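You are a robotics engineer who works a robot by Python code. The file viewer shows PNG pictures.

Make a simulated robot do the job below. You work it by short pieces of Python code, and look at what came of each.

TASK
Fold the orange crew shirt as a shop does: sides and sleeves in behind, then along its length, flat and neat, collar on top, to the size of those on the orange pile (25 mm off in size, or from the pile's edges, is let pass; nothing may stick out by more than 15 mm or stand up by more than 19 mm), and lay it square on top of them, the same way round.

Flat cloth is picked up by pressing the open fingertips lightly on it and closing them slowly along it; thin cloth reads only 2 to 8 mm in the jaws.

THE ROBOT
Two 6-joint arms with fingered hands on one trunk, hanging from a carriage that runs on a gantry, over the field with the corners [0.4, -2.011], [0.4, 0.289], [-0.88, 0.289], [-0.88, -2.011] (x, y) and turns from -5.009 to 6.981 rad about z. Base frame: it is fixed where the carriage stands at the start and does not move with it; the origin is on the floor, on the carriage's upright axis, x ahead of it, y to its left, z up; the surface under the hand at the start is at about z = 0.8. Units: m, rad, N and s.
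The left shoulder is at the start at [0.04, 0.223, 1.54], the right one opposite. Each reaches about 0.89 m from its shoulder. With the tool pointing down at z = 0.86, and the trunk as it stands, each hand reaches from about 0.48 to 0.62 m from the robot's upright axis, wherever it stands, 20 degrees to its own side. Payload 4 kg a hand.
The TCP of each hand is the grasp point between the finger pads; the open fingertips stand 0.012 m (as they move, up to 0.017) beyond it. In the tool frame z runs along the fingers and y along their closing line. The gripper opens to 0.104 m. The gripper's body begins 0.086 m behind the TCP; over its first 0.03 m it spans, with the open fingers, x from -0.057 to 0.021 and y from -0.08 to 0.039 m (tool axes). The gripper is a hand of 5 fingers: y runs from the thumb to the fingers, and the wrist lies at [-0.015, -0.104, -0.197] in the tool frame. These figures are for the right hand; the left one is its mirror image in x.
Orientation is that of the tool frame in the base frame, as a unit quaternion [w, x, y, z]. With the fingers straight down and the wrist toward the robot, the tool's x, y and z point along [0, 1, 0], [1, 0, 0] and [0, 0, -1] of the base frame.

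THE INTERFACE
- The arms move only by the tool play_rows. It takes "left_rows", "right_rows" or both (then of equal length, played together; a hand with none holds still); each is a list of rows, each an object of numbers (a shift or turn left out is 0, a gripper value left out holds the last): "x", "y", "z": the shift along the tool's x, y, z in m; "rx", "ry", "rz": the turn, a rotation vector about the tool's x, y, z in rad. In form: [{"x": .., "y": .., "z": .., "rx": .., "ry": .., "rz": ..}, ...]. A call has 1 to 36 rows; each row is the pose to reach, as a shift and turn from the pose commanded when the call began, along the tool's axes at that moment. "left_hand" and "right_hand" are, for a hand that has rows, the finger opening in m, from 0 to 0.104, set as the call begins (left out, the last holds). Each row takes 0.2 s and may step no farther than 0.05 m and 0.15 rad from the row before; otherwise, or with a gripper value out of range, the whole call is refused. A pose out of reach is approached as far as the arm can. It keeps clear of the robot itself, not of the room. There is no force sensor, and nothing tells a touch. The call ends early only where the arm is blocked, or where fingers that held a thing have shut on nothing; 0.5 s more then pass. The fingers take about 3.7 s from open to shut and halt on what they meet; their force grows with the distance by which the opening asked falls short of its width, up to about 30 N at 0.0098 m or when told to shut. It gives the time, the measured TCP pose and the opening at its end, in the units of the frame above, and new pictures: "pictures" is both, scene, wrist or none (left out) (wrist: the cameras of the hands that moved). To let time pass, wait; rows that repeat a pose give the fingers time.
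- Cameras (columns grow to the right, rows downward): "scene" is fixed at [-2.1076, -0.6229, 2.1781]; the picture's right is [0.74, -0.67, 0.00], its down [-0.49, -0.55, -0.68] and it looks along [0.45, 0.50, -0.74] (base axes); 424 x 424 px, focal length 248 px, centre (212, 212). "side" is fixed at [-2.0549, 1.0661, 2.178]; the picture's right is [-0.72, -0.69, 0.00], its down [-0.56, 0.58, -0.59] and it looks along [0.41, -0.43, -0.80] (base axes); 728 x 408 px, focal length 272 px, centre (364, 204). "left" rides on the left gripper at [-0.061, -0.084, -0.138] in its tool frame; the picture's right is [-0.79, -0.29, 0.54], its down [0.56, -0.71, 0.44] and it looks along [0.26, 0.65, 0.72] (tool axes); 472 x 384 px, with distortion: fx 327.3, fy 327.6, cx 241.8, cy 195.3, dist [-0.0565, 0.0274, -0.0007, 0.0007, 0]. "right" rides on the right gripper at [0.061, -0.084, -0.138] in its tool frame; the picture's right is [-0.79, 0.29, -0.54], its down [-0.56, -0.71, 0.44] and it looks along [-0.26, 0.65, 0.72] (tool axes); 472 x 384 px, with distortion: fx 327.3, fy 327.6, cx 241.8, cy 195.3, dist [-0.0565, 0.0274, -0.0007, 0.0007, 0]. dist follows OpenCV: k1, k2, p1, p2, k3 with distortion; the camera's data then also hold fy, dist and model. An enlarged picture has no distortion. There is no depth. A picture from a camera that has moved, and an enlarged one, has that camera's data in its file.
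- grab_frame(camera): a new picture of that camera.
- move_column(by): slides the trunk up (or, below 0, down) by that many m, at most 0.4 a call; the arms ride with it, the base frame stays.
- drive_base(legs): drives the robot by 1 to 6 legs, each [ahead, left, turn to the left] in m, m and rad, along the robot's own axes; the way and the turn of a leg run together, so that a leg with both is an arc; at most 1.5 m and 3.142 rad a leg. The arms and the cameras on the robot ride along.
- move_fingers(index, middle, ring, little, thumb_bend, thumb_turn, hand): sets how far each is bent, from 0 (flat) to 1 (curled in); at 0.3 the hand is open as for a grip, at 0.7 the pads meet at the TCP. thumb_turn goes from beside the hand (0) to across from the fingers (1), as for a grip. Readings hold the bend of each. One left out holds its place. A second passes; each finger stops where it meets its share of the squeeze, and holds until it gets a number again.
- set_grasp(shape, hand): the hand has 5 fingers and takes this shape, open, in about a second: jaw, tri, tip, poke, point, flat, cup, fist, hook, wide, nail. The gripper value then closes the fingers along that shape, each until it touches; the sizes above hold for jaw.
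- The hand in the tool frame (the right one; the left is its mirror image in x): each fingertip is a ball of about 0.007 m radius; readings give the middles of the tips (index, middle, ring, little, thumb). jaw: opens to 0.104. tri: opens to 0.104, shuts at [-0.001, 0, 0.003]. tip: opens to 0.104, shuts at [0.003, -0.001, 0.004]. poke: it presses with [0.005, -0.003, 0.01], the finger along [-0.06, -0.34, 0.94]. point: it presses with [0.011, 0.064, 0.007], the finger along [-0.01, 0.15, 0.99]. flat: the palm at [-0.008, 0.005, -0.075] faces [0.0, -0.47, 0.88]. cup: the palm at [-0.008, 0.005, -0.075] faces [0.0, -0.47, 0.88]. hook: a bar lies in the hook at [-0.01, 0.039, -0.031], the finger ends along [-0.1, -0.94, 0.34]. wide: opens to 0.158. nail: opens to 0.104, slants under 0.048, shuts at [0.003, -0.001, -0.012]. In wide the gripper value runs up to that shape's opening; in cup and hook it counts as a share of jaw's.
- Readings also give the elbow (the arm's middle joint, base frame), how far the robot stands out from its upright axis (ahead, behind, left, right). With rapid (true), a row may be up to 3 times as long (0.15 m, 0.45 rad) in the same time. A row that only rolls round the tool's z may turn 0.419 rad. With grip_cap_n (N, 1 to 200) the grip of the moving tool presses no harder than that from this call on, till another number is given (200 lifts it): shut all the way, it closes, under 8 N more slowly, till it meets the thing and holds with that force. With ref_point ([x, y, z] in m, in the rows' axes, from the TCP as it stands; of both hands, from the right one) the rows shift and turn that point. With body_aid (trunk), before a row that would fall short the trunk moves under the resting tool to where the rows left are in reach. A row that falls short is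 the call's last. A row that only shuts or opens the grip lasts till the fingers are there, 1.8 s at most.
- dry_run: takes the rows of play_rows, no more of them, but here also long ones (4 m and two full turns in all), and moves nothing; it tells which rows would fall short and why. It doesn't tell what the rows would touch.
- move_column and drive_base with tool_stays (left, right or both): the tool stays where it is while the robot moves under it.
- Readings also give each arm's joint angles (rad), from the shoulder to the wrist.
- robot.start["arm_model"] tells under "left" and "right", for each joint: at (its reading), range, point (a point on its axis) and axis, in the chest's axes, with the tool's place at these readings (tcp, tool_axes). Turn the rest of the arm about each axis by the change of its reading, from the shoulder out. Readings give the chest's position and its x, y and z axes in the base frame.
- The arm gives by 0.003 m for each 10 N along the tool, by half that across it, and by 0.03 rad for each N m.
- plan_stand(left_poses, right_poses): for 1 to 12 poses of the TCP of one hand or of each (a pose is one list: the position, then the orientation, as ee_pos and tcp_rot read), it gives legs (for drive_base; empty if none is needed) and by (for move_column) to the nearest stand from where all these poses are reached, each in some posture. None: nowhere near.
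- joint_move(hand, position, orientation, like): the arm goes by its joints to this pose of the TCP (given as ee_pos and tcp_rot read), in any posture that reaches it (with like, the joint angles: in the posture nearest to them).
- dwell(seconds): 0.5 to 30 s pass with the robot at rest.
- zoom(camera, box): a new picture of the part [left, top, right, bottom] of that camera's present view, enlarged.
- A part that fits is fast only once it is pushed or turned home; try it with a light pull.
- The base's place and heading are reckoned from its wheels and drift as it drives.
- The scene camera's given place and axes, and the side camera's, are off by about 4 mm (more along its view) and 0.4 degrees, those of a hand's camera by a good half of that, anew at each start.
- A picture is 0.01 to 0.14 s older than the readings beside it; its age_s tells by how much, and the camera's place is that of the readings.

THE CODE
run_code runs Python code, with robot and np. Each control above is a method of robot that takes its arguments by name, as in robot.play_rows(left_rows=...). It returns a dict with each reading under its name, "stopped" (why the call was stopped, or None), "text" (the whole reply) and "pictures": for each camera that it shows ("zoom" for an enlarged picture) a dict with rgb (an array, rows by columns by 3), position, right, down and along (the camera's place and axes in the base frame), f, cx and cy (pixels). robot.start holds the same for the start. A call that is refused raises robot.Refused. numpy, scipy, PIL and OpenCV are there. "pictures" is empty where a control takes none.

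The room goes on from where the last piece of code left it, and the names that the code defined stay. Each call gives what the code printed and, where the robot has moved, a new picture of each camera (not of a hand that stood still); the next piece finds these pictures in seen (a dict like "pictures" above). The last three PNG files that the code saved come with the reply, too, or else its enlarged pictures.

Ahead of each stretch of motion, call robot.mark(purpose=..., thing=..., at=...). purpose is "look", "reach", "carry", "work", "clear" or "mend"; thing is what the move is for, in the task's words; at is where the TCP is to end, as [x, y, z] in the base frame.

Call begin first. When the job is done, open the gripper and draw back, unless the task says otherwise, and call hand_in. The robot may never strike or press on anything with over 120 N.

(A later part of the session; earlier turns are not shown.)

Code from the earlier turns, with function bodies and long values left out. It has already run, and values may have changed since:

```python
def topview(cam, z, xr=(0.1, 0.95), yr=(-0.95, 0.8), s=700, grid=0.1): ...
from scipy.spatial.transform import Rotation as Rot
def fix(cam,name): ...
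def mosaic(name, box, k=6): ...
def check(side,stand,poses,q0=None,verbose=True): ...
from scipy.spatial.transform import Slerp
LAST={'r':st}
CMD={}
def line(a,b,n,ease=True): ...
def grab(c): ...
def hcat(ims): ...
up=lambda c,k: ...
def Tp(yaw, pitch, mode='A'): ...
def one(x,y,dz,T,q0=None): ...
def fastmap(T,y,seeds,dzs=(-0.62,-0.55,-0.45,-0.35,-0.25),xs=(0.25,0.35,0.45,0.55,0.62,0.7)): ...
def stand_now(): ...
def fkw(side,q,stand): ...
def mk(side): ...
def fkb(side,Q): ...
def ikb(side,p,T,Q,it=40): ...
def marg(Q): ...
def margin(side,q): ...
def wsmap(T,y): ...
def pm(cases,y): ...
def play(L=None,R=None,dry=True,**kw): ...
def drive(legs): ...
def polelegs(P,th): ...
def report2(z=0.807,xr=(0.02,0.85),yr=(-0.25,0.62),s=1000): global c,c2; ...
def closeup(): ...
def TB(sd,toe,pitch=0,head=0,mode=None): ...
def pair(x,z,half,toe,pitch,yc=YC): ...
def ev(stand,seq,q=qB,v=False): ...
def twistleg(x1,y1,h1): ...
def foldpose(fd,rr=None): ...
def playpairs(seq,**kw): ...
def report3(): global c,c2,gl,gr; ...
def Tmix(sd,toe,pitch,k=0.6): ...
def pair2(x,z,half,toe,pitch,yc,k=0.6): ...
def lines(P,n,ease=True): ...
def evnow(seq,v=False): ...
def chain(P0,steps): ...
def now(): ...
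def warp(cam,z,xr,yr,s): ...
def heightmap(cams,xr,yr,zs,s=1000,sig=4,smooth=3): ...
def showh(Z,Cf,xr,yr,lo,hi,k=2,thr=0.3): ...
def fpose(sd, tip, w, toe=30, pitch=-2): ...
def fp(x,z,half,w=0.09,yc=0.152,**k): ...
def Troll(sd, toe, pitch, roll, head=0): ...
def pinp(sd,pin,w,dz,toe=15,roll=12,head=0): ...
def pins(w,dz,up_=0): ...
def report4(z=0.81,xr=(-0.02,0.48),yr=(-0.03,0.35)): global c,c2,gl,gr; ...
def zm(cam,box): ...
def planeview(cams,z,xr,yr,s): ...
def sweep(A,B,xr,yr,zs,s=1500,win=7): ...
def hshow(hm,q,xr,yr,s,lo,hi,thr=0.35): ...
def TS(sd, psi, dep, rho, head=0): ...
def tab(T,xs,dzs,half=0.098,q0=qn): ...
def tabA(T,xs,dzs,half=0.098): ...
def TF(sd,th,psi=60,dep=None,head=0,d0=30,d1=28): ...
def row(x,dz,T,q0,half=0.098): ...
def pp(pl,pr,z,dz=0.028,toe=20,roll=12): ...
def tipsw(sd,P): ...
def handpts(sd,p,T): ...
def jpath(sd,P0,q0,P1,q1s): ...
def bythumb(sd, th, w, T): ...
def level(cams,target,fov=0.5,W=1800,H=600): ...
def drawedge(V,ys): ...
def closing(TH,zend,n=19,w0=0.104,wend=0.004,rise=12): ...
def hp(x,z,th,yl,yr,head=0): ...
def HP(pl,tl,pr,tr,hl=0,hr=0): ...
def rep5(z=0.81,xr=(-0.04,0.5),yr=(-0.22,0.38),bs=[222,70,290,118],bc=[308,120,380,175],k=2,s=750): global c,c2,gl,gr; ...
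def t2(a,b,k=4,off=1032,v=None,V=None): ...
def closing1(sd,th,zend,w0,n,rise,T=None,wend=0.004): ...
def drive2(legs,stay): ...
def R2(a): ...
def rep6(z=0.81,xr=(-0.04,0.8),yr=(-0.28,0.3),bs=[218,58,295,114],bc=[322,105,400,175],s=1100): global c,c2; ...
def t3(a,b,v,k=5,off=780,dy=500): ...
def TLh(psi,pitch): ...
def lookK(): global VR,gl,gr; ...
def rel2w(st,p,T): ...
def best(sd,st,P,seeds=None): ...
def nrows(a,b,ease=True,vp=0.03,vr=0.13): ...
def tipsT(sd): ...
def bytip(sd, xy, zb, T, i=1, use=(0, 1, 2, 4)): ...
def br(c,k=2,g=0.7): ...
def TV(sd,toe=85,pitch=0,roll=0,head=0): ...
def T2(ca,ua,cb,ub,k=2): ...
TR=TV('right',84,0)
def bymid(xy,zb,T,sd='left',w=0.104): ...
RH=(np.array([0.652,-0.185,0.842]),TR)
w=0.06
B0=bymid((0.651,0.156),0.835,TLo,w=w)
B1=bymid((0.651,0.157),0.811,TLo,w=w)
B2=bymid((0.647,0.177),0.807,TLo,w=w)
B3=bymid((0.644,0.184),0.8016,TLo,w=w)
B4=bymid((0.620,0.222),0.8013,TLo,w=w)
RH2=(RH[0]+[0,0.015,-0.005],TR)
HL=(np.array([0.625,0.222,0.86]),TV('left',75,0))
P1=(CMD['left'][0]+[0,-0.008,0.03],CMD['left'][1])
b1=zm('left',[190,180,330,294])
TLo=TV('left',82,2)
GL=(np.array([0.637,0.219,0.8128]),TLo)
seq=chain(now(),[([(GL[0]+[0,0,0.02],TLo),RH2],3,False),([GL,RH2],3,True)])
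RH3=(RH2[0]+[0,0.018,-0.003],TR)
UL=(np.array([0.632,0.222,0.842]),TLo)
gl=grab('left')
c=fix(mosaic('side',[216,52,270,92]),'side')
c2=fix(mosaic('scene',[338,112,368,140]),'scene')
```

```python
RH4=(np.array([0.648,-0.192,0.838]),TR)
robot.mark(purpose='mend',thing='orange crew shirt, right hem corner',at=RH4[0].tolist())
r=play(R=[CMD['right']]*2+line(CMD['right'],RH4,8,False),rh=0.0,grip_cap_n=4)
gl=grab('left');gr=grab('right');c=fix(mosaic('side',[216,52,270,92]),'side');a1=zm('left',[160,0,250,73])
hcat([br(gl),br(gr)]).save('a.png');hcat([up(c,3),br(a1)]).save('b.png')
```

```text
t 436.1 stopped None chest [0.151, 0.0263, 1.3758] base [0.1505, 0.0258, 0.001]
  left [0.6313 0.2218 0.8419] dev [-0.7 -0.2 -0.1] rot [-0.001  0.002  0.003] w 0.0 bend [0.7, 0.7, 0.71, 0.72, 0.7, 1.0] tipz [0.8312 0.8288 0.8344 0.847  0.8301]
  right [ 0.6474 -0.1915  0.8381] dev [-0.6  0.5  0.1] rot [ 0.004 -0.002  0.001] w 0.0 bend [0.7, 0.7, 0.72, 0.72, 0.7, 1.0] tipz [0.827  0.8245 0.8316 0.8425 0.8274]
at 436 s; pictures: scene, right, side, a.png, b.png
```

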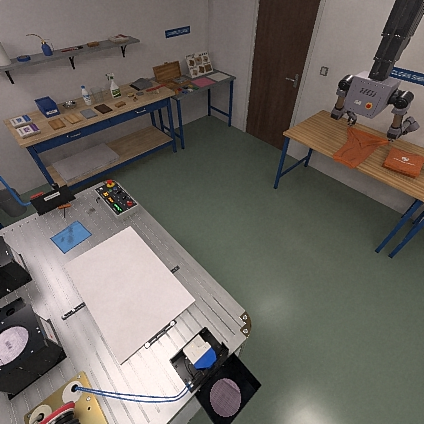

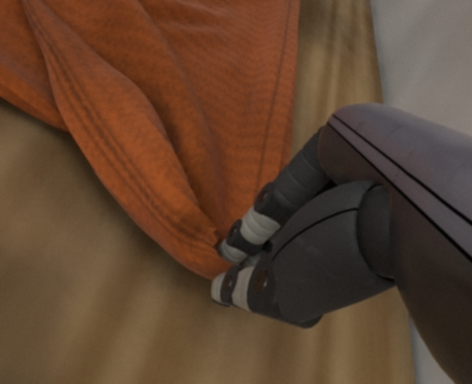

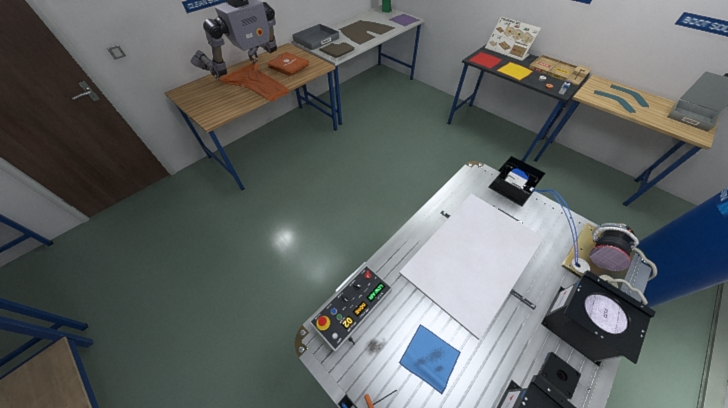

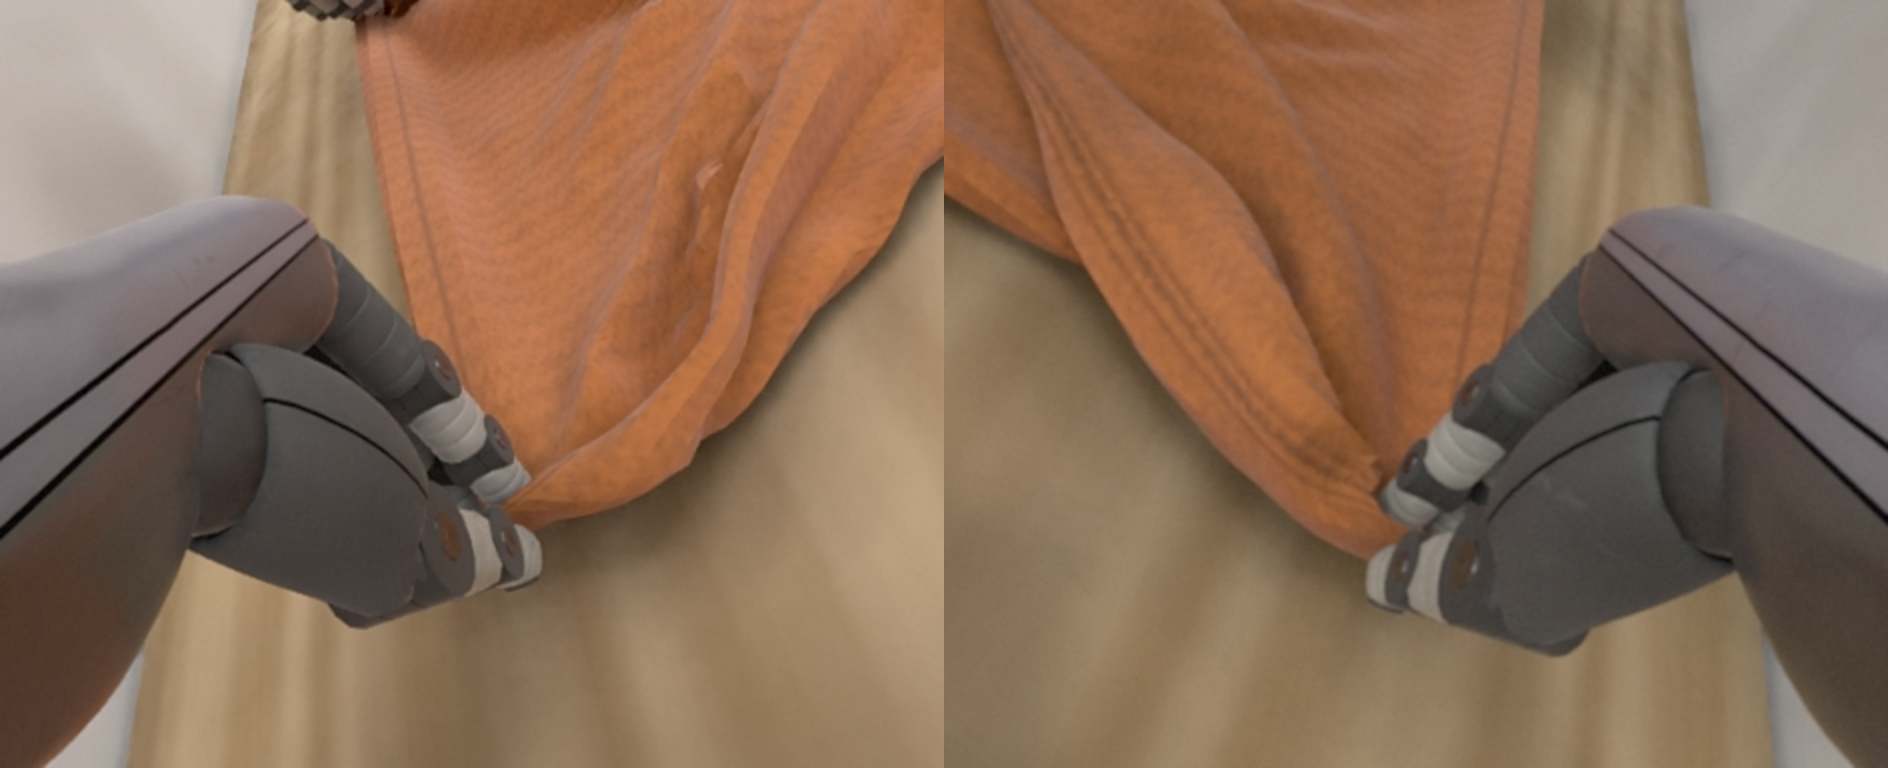

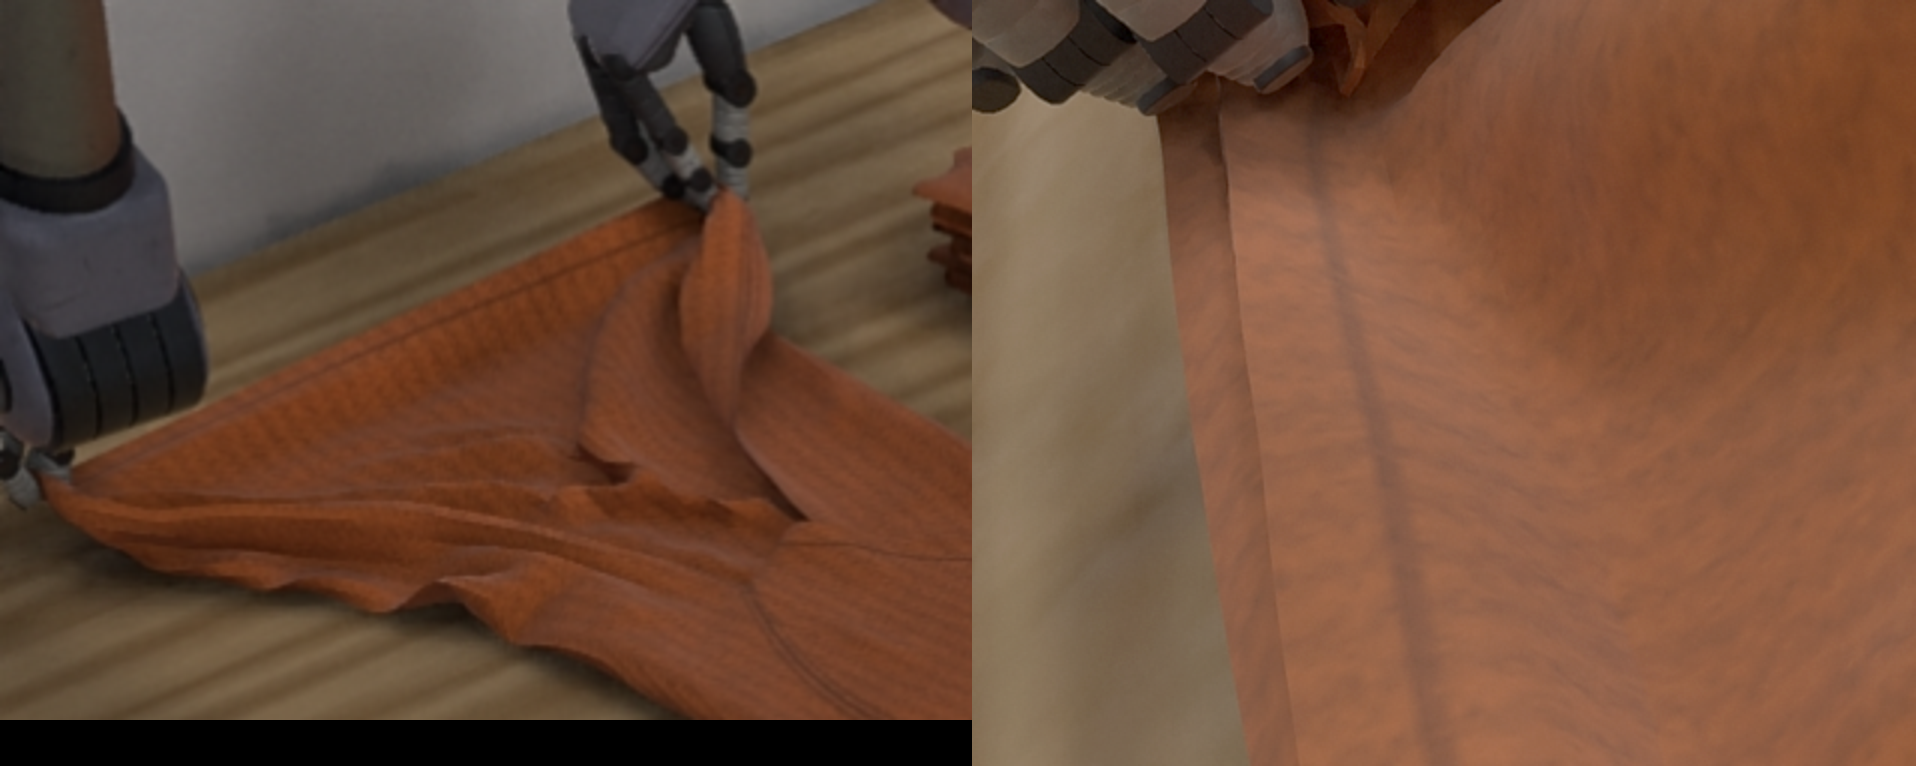

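```python
RH5=(np.array([0.644,-0.218,0.84]),TR)
r=play(R=line(CMD['right'],RH5,6,False))
gl=grab('left');gr=grab('right');c=fix(mosaic('side',[216,52,270,92]),'side');a2=zm('right',[140,170,280,284]);c2=fix(mosaic('scene',[372,128,400,152]),'scene')
hcat([br(gl),br(gr)]).save('a.png');hcat([up(c,3),br(a2)]).save('b.png')
```

```text
t 437.7 stopped None chest [0.151, 0.0262, 1.3758] base [0.1505, 0.0258, 0.001]
  left [0.6314 0.2213 0.842 ] dev [-0.6 -0.7  0. ] rot [-0.001  0.002  0.003] w 0.0 bend [0.7, 0.7, 0.71, 0.72, 0.7, 1.0] tipz [0.8313 0.8289 0.8345 0.8471 0.8302]
  right [ 0.6435 -0.217   0.84  ] dev [-0.5  1.   0. ] rot [ 0.004 -0.002  0.001] w 0.0 bend [0.7, 0.7, 0.71, 0.72, 0.7, 1.0] tipz [0.8292 0.8267 0.8317 0.8444 0.8291]
at 438 s; pictures: scene, right, side, a.png, b.png
```

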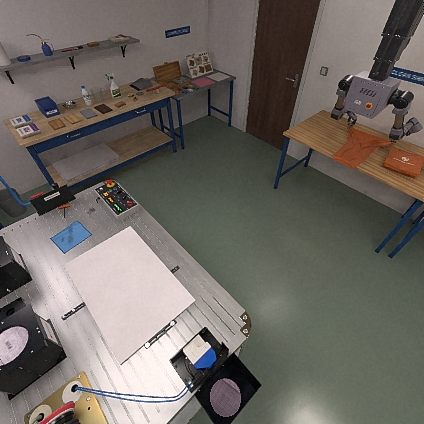

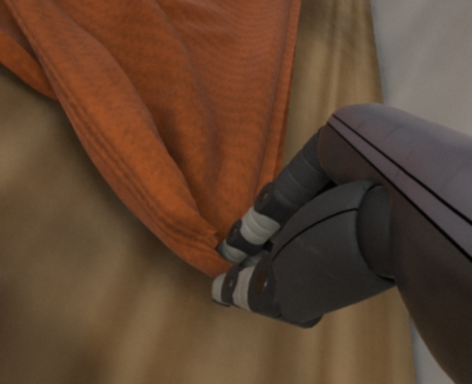

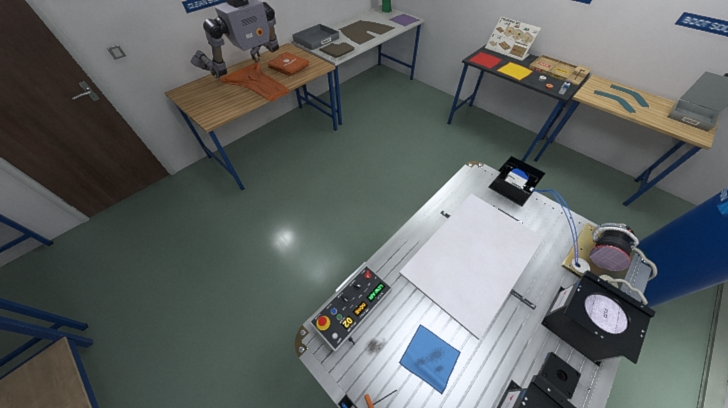

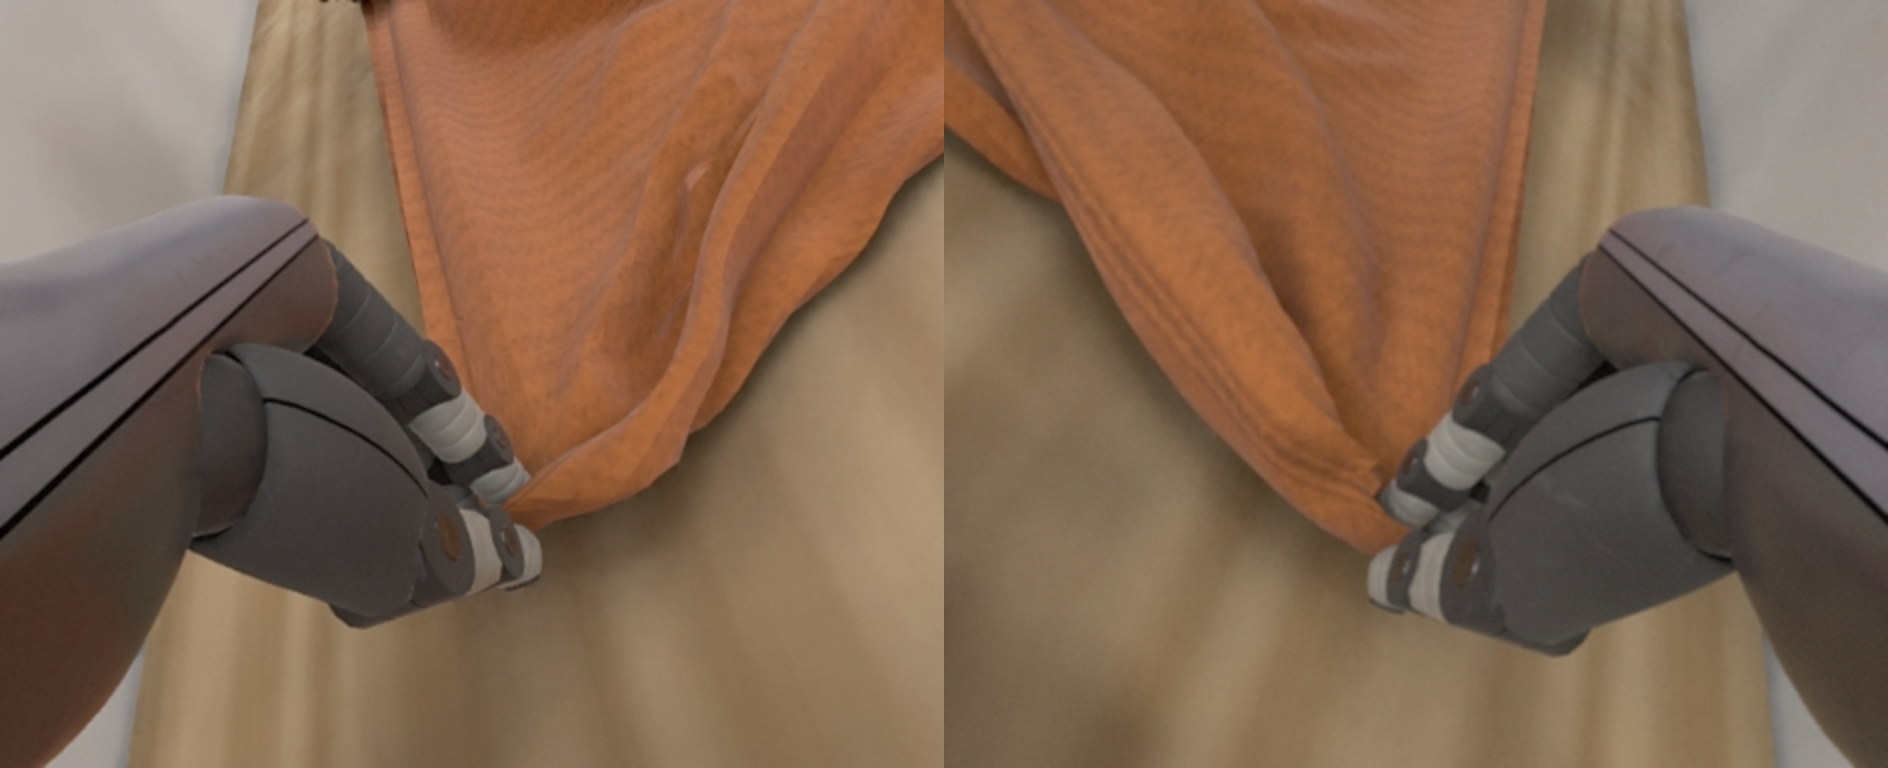

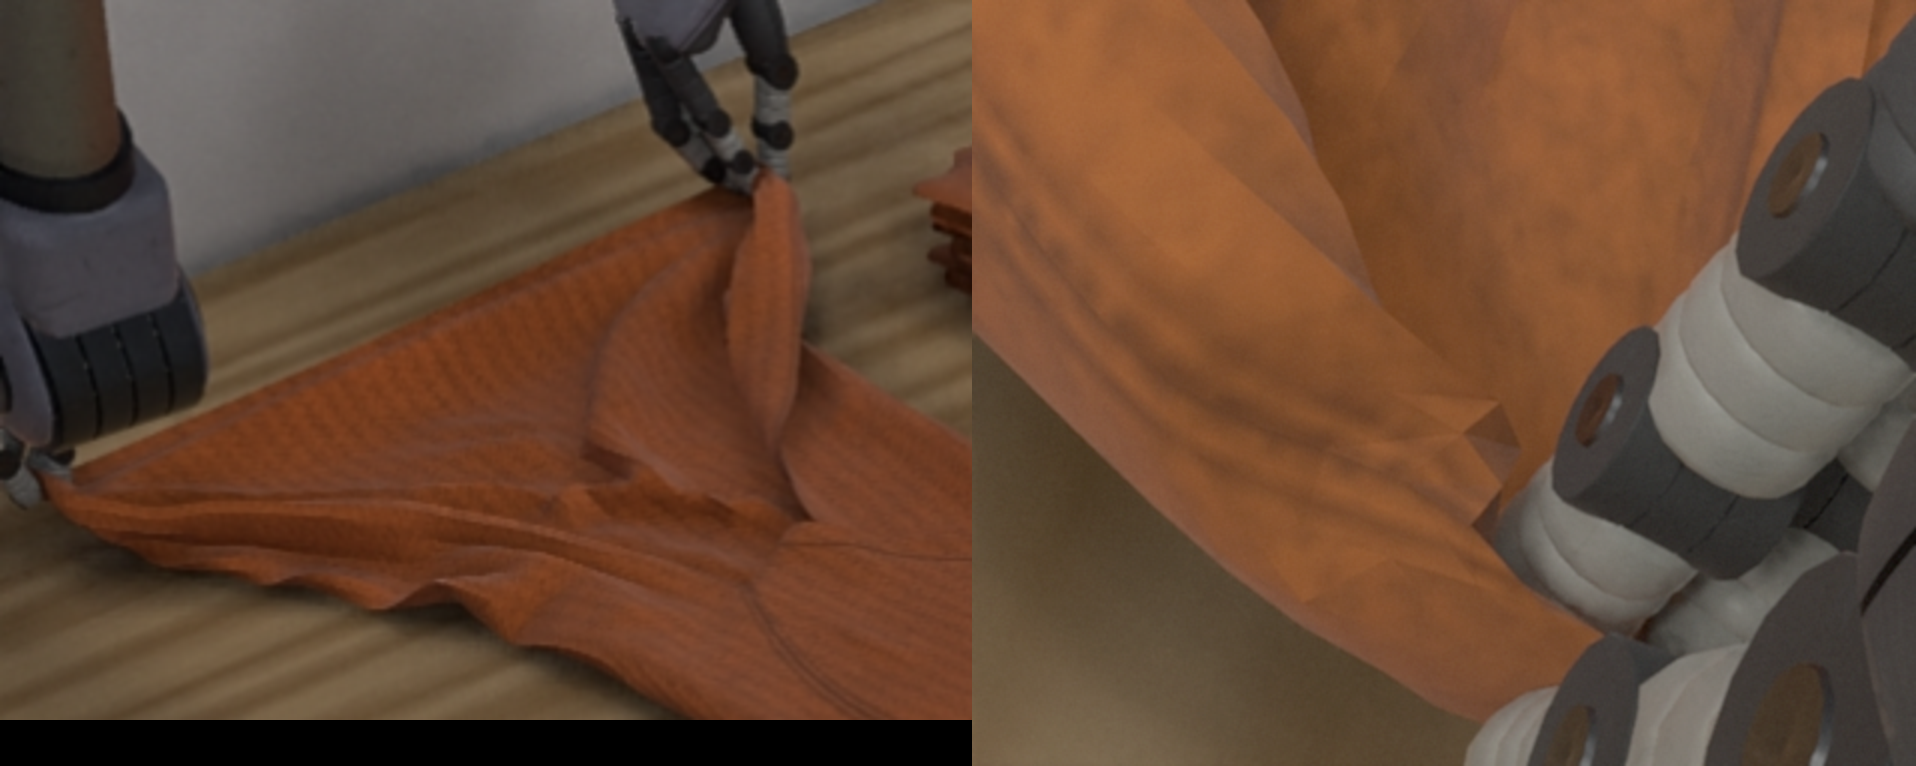

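```python
c=fix(mosaic('side',[232,62,276,100]),'side');c2=fix(mosaic('scene',[342,125,386,163]),'scene')
hcat([up(c,3),up(c2,3)]).save('a.png')
c=fix(mosaic('side',[216,52,290,110]),'side');c2=fix(mosaic('scene',[330,112,402,172]),'scene')
hcat([topview(g,0.81,(0.0,0.75),(-0.3,0.3),1400,0.05) for g in(c,c2)]).save('b.png')
```

```text
at 438 s; pictures: a.png, b.png
```

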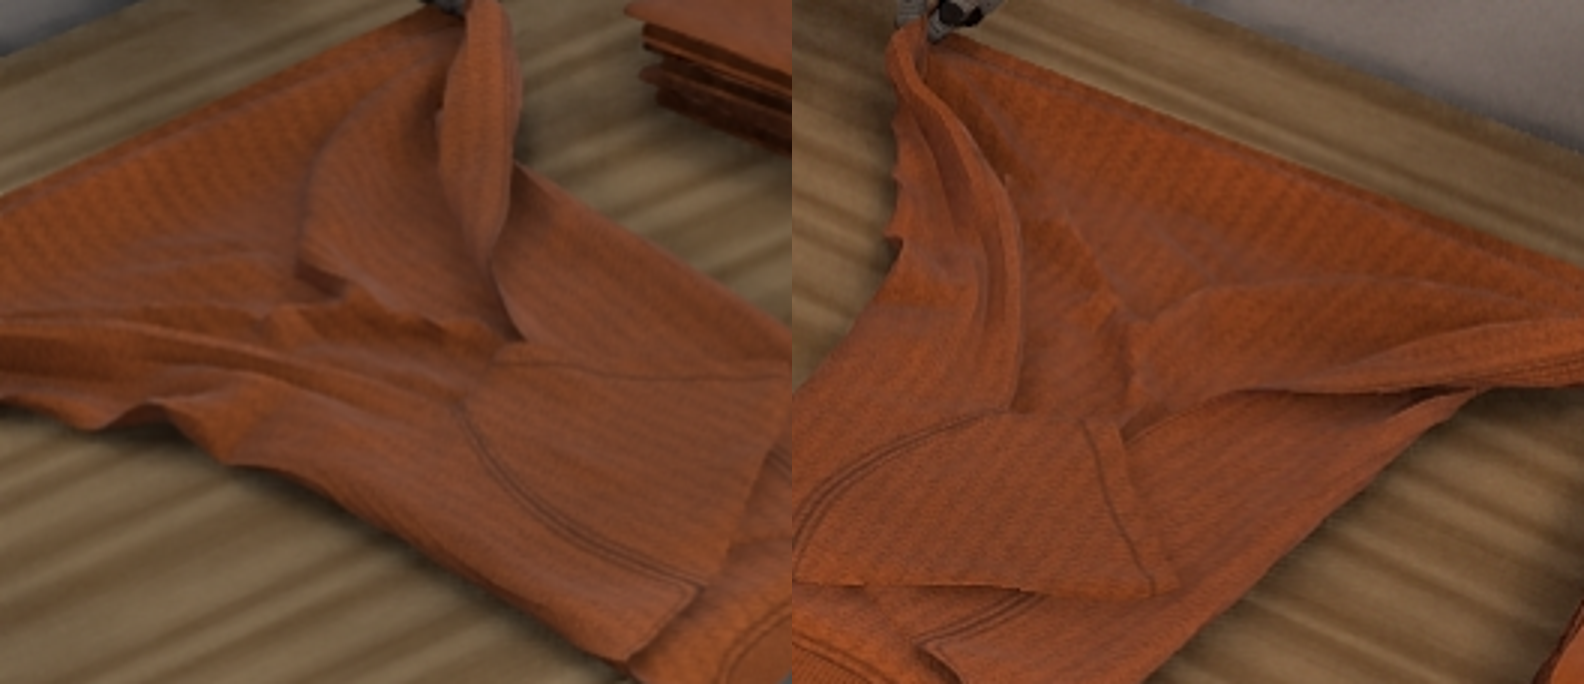

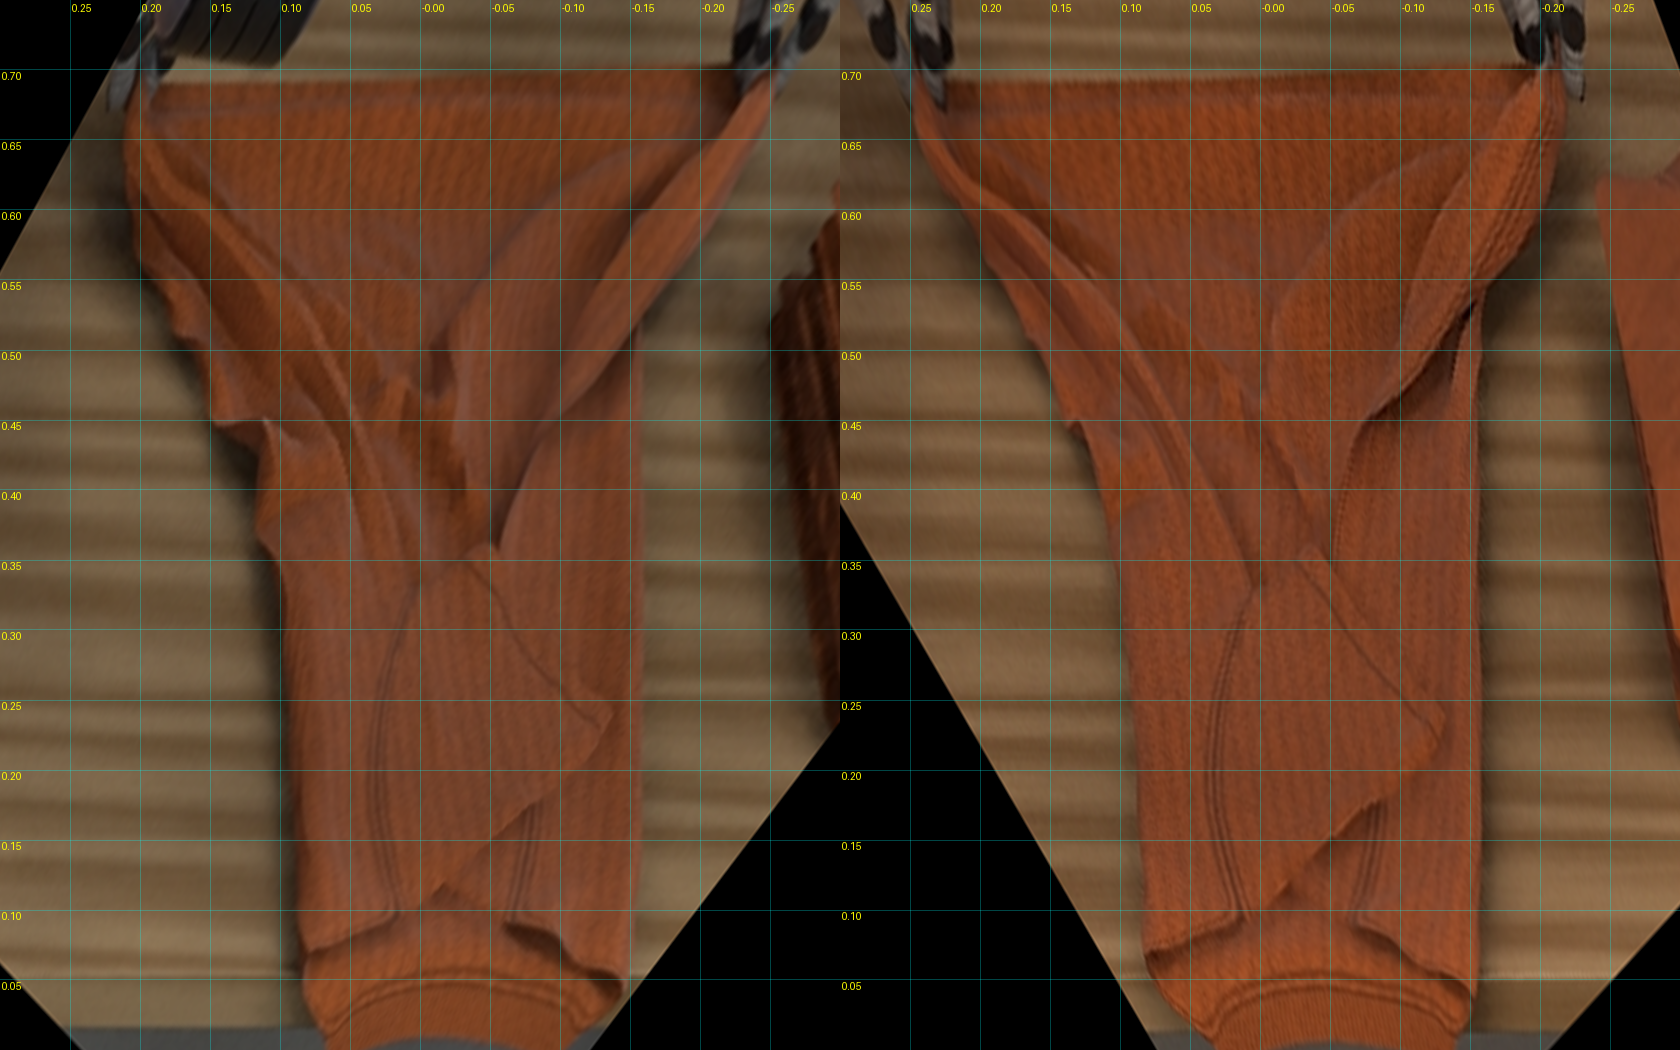

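```python
TRn=TV('right',86,-6)
L1=(np.array([0.642,0.186,0.828]),TLo);R1=(np.array([0.641,-0.240,0.83]),TR)
L2=(np.array([0.645,0.184,0.818]),TLo)
arc=[(0.654,-0.207,0.865),(0.668,-0.157,0.880),(0.679,-0.107,0.862),(0.685,-0.066,0.821)]
Sl=Slerp([0,1],Rot.from_matrix([TR,TRn]))
steps=[([L1,R1],4,True)]+[([L2,(np.array(p),Sl((i+1)/4).as_matrix())],3,False) for i,p in enumerate(arc)]
seq=chain(now(),steps);_=evnow(seq)
robot.mark(purpose='work',thing='orange crew shirt, right side',at=list(arc[-1]))
r=playpairs(seq,lh=0.0,rh=0.0,grip_cap_n=20)
gl=grab('left');gr=grab('right');c=fix(mosaic('side',[216,52,276,100]),'side')
hcat([br(gl),br(gr)]).save('a.png');up(c,3).save('b.png');topview(c,0.81,(0.25,0.75),(-0.25,0.25),1600,0.05).save('c.png')
```

```text
err 0.0001 margin 0.07 sv 0.091 clear 0.130
t 441.7 stopped None chest [0.1511, 0.0263, 1.3758] base [0.1505, 0.0258, 0.001]
  left [0.6447 0.1836 0.8179] dev [-0.3 -0.4 -0.1] rot [-0.001  0.002  0.003] w 0.0 bend [0.7, 0.7, 0.71, 0.72, 0.7, 1.0] tipz [0.8072 0.8048 0.8104 0.823  0.8061]
  right [ 0.6849 -0.0663  0.8212] dev [-0.1 -0.3  0.2] rot [-0.003  0.003  0.002] w 0.0 bend [0.7, 0.7, 0.72, 0.72, 0.7, 1.0] tipz [0.8096 0.8079 0.8128 0.8253 0.812 ]
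at 442 s; pictures: scene, right, left, side, a.png, b.png, c.png
```

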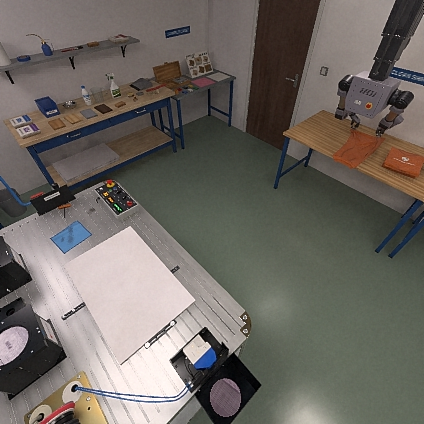

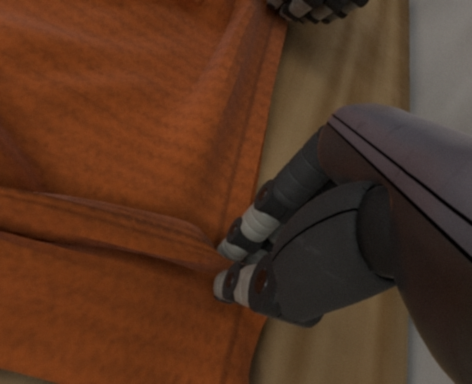

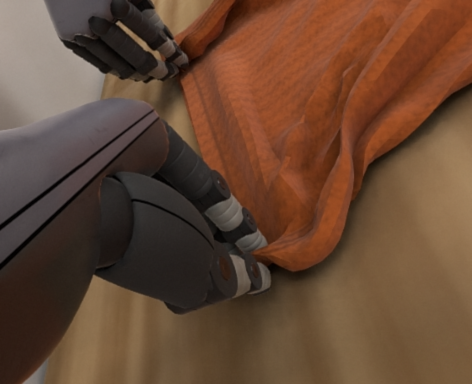

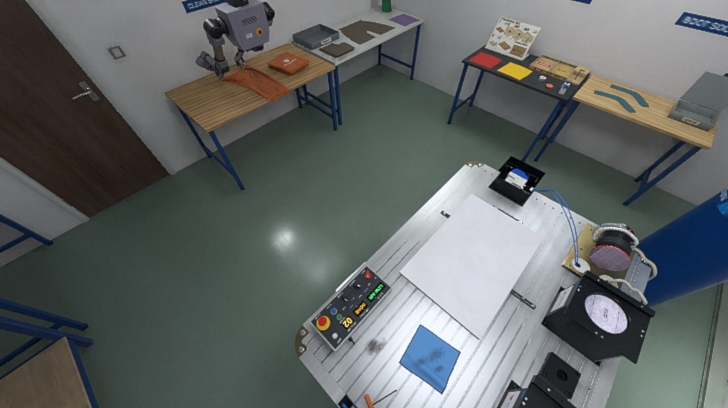

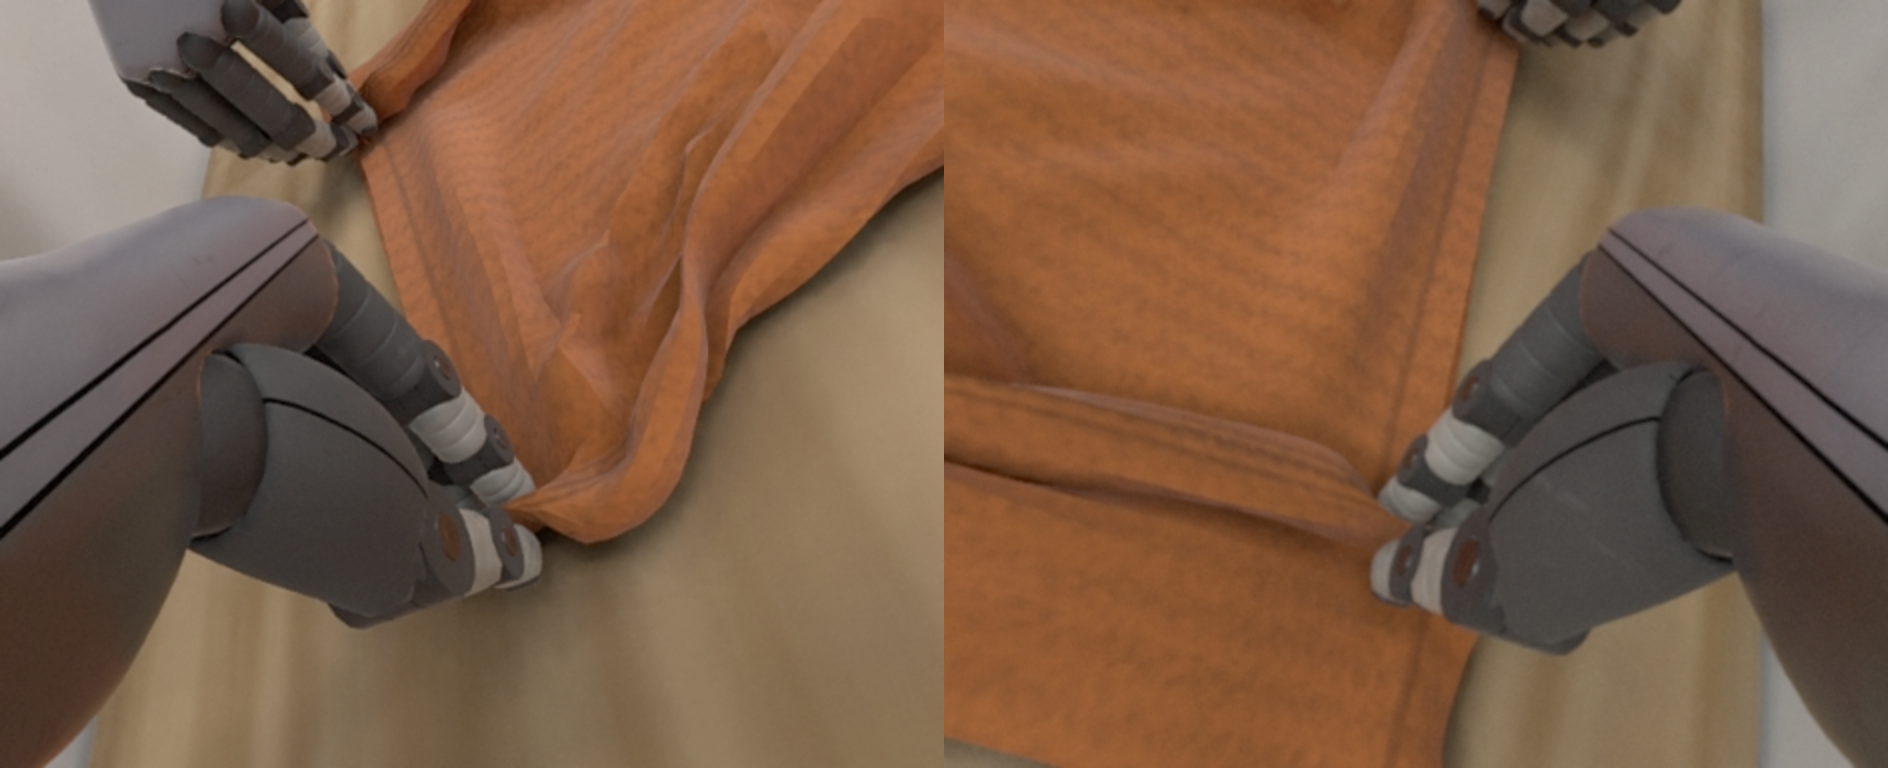

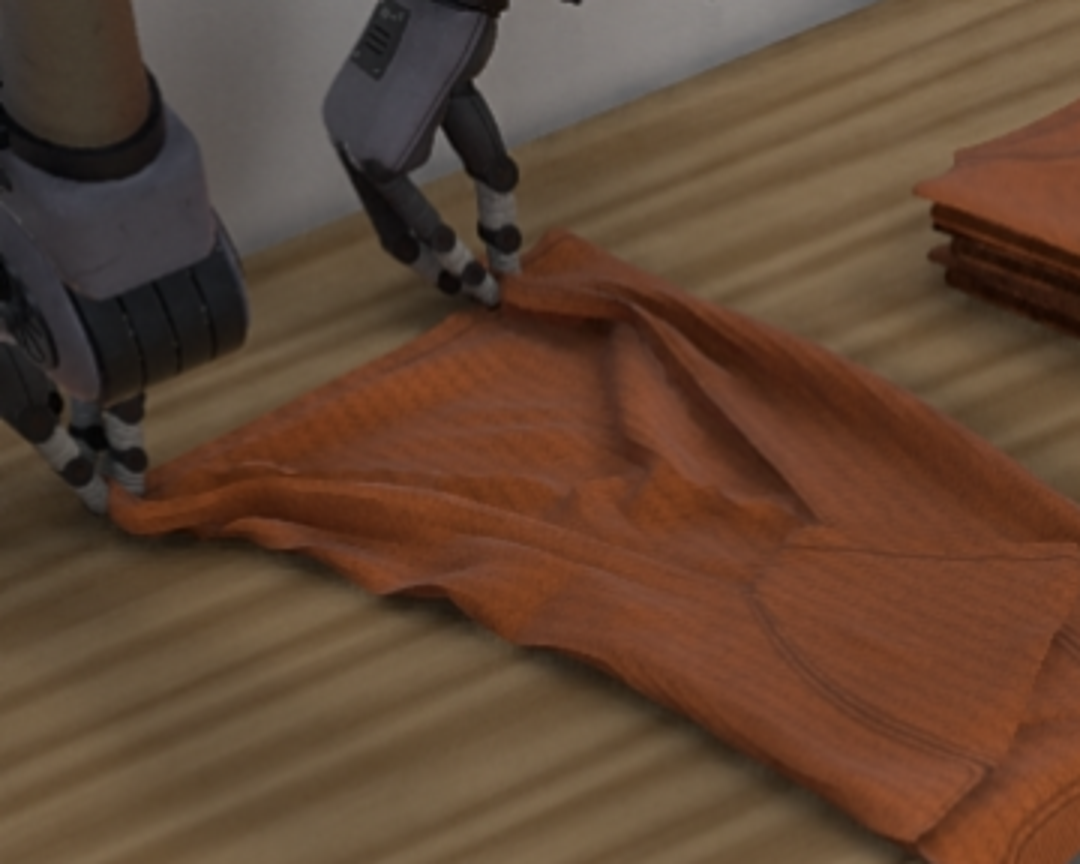

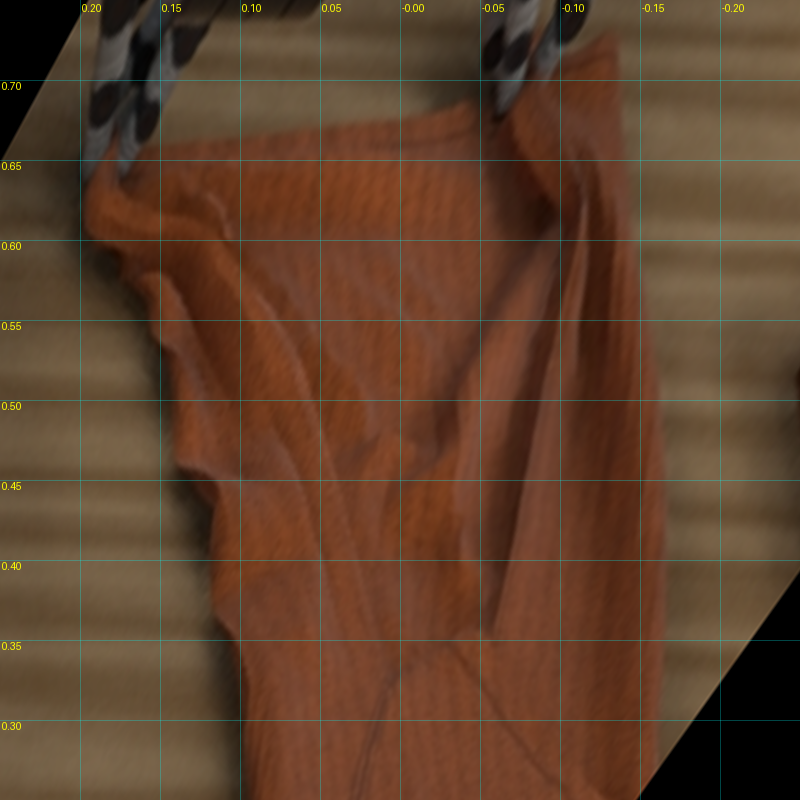

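```python
robot.mark(purpose='clear',thing='orange crew shirt, right side',at=[0.67,-0.12,0.87])
P=CMD['right'];TRb=TV('right',86,10)
r=play(R=[(P[0]+[0,0,0.002],P[1])]*5,rh=0.036)
Q1=bythumb('right',[0.68,-0.088,0.8155],0.036,TRb);Q2=bythumb('right',[0.68,-0.04,0.8145],0.036,TRb);Q3=(Q2[0]+[0,0.0,0.04],TRb)
R_=line(CMD['right'],Q1,3)+line(Q1,Q2,4)+line(Q2,Q3,3)+line(Q3,(np.array([0.69,-0.13,0.885]),TV('right',85,3)),6)
o=check('right',stand_now(),R_,LAST['r']['right_joint angles'],False);print(max(x[0] for x in o),min(x[1] for x in o),min(x[2] for x in o))
r=play(R=R_)
gl=grab('left');gr=grab('right');c=fix(mosaic('side',[216,52,276,100]),'side')
hcat([br(gl),br(gr)]).save('a.png');up(c,3).save('b.png')
```

```text
t 443.0 stopped None chest [0.1511, 0.0263, 1.3758] base [0.1505, 0.0258, 0.001]
  left [0.6447 0.1839 0.818 ] dev [-0.3 -0.1  0. ] rot [-0.001  0.002  0.003] w 0.0 bend [0.7, 0.7, 0.71, 0.72, 0.7, 1.0] tipz [0.8073 0.8049 0.8105 0.8231 0.8062]
  right [ 0.6847 -0.0664  0.8233] dev [-0.3 -0.4  0.3] rot [-0.003  0.003  0.002] w 0.037 bend [0.56, 0.56, 0.56, 0.56, 0.56, 1.0] tipz [0.8091 0.8094 0.8135 0.8248 0.8168]
9.568431538097885e-05 0.06923158277765537 0.08113167546280098
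t 447.2 stopped None chest [0.1511, 0.0263, 1.3758] base [0.1505, 0.0258, 0.001]
  left [0.6447 0.1839 0.8179] dev [-0.3 -0.1 -0.1] rot [-0.001  0.002  0.003] w 0.0 bend [0.7, 0.7, 0.71, 0.72, 0.7, 1.0] tipz [0.8072 0.8048 0.8104 0.823  0.8061]
  right [ 0.6898 -0.1304  0.8852] dev [-0.2 -0.4  0.2] rot [-0.002  0.     0.001] w 0.0368 bend [0.56, 0.56, 0.56, 0.56, 0.56, 1.0] tipz [0.8751 0.8753 0.8795 0.891  0.8745]
at 449 s; pictures: scene, right, side, a.png, b.png
```

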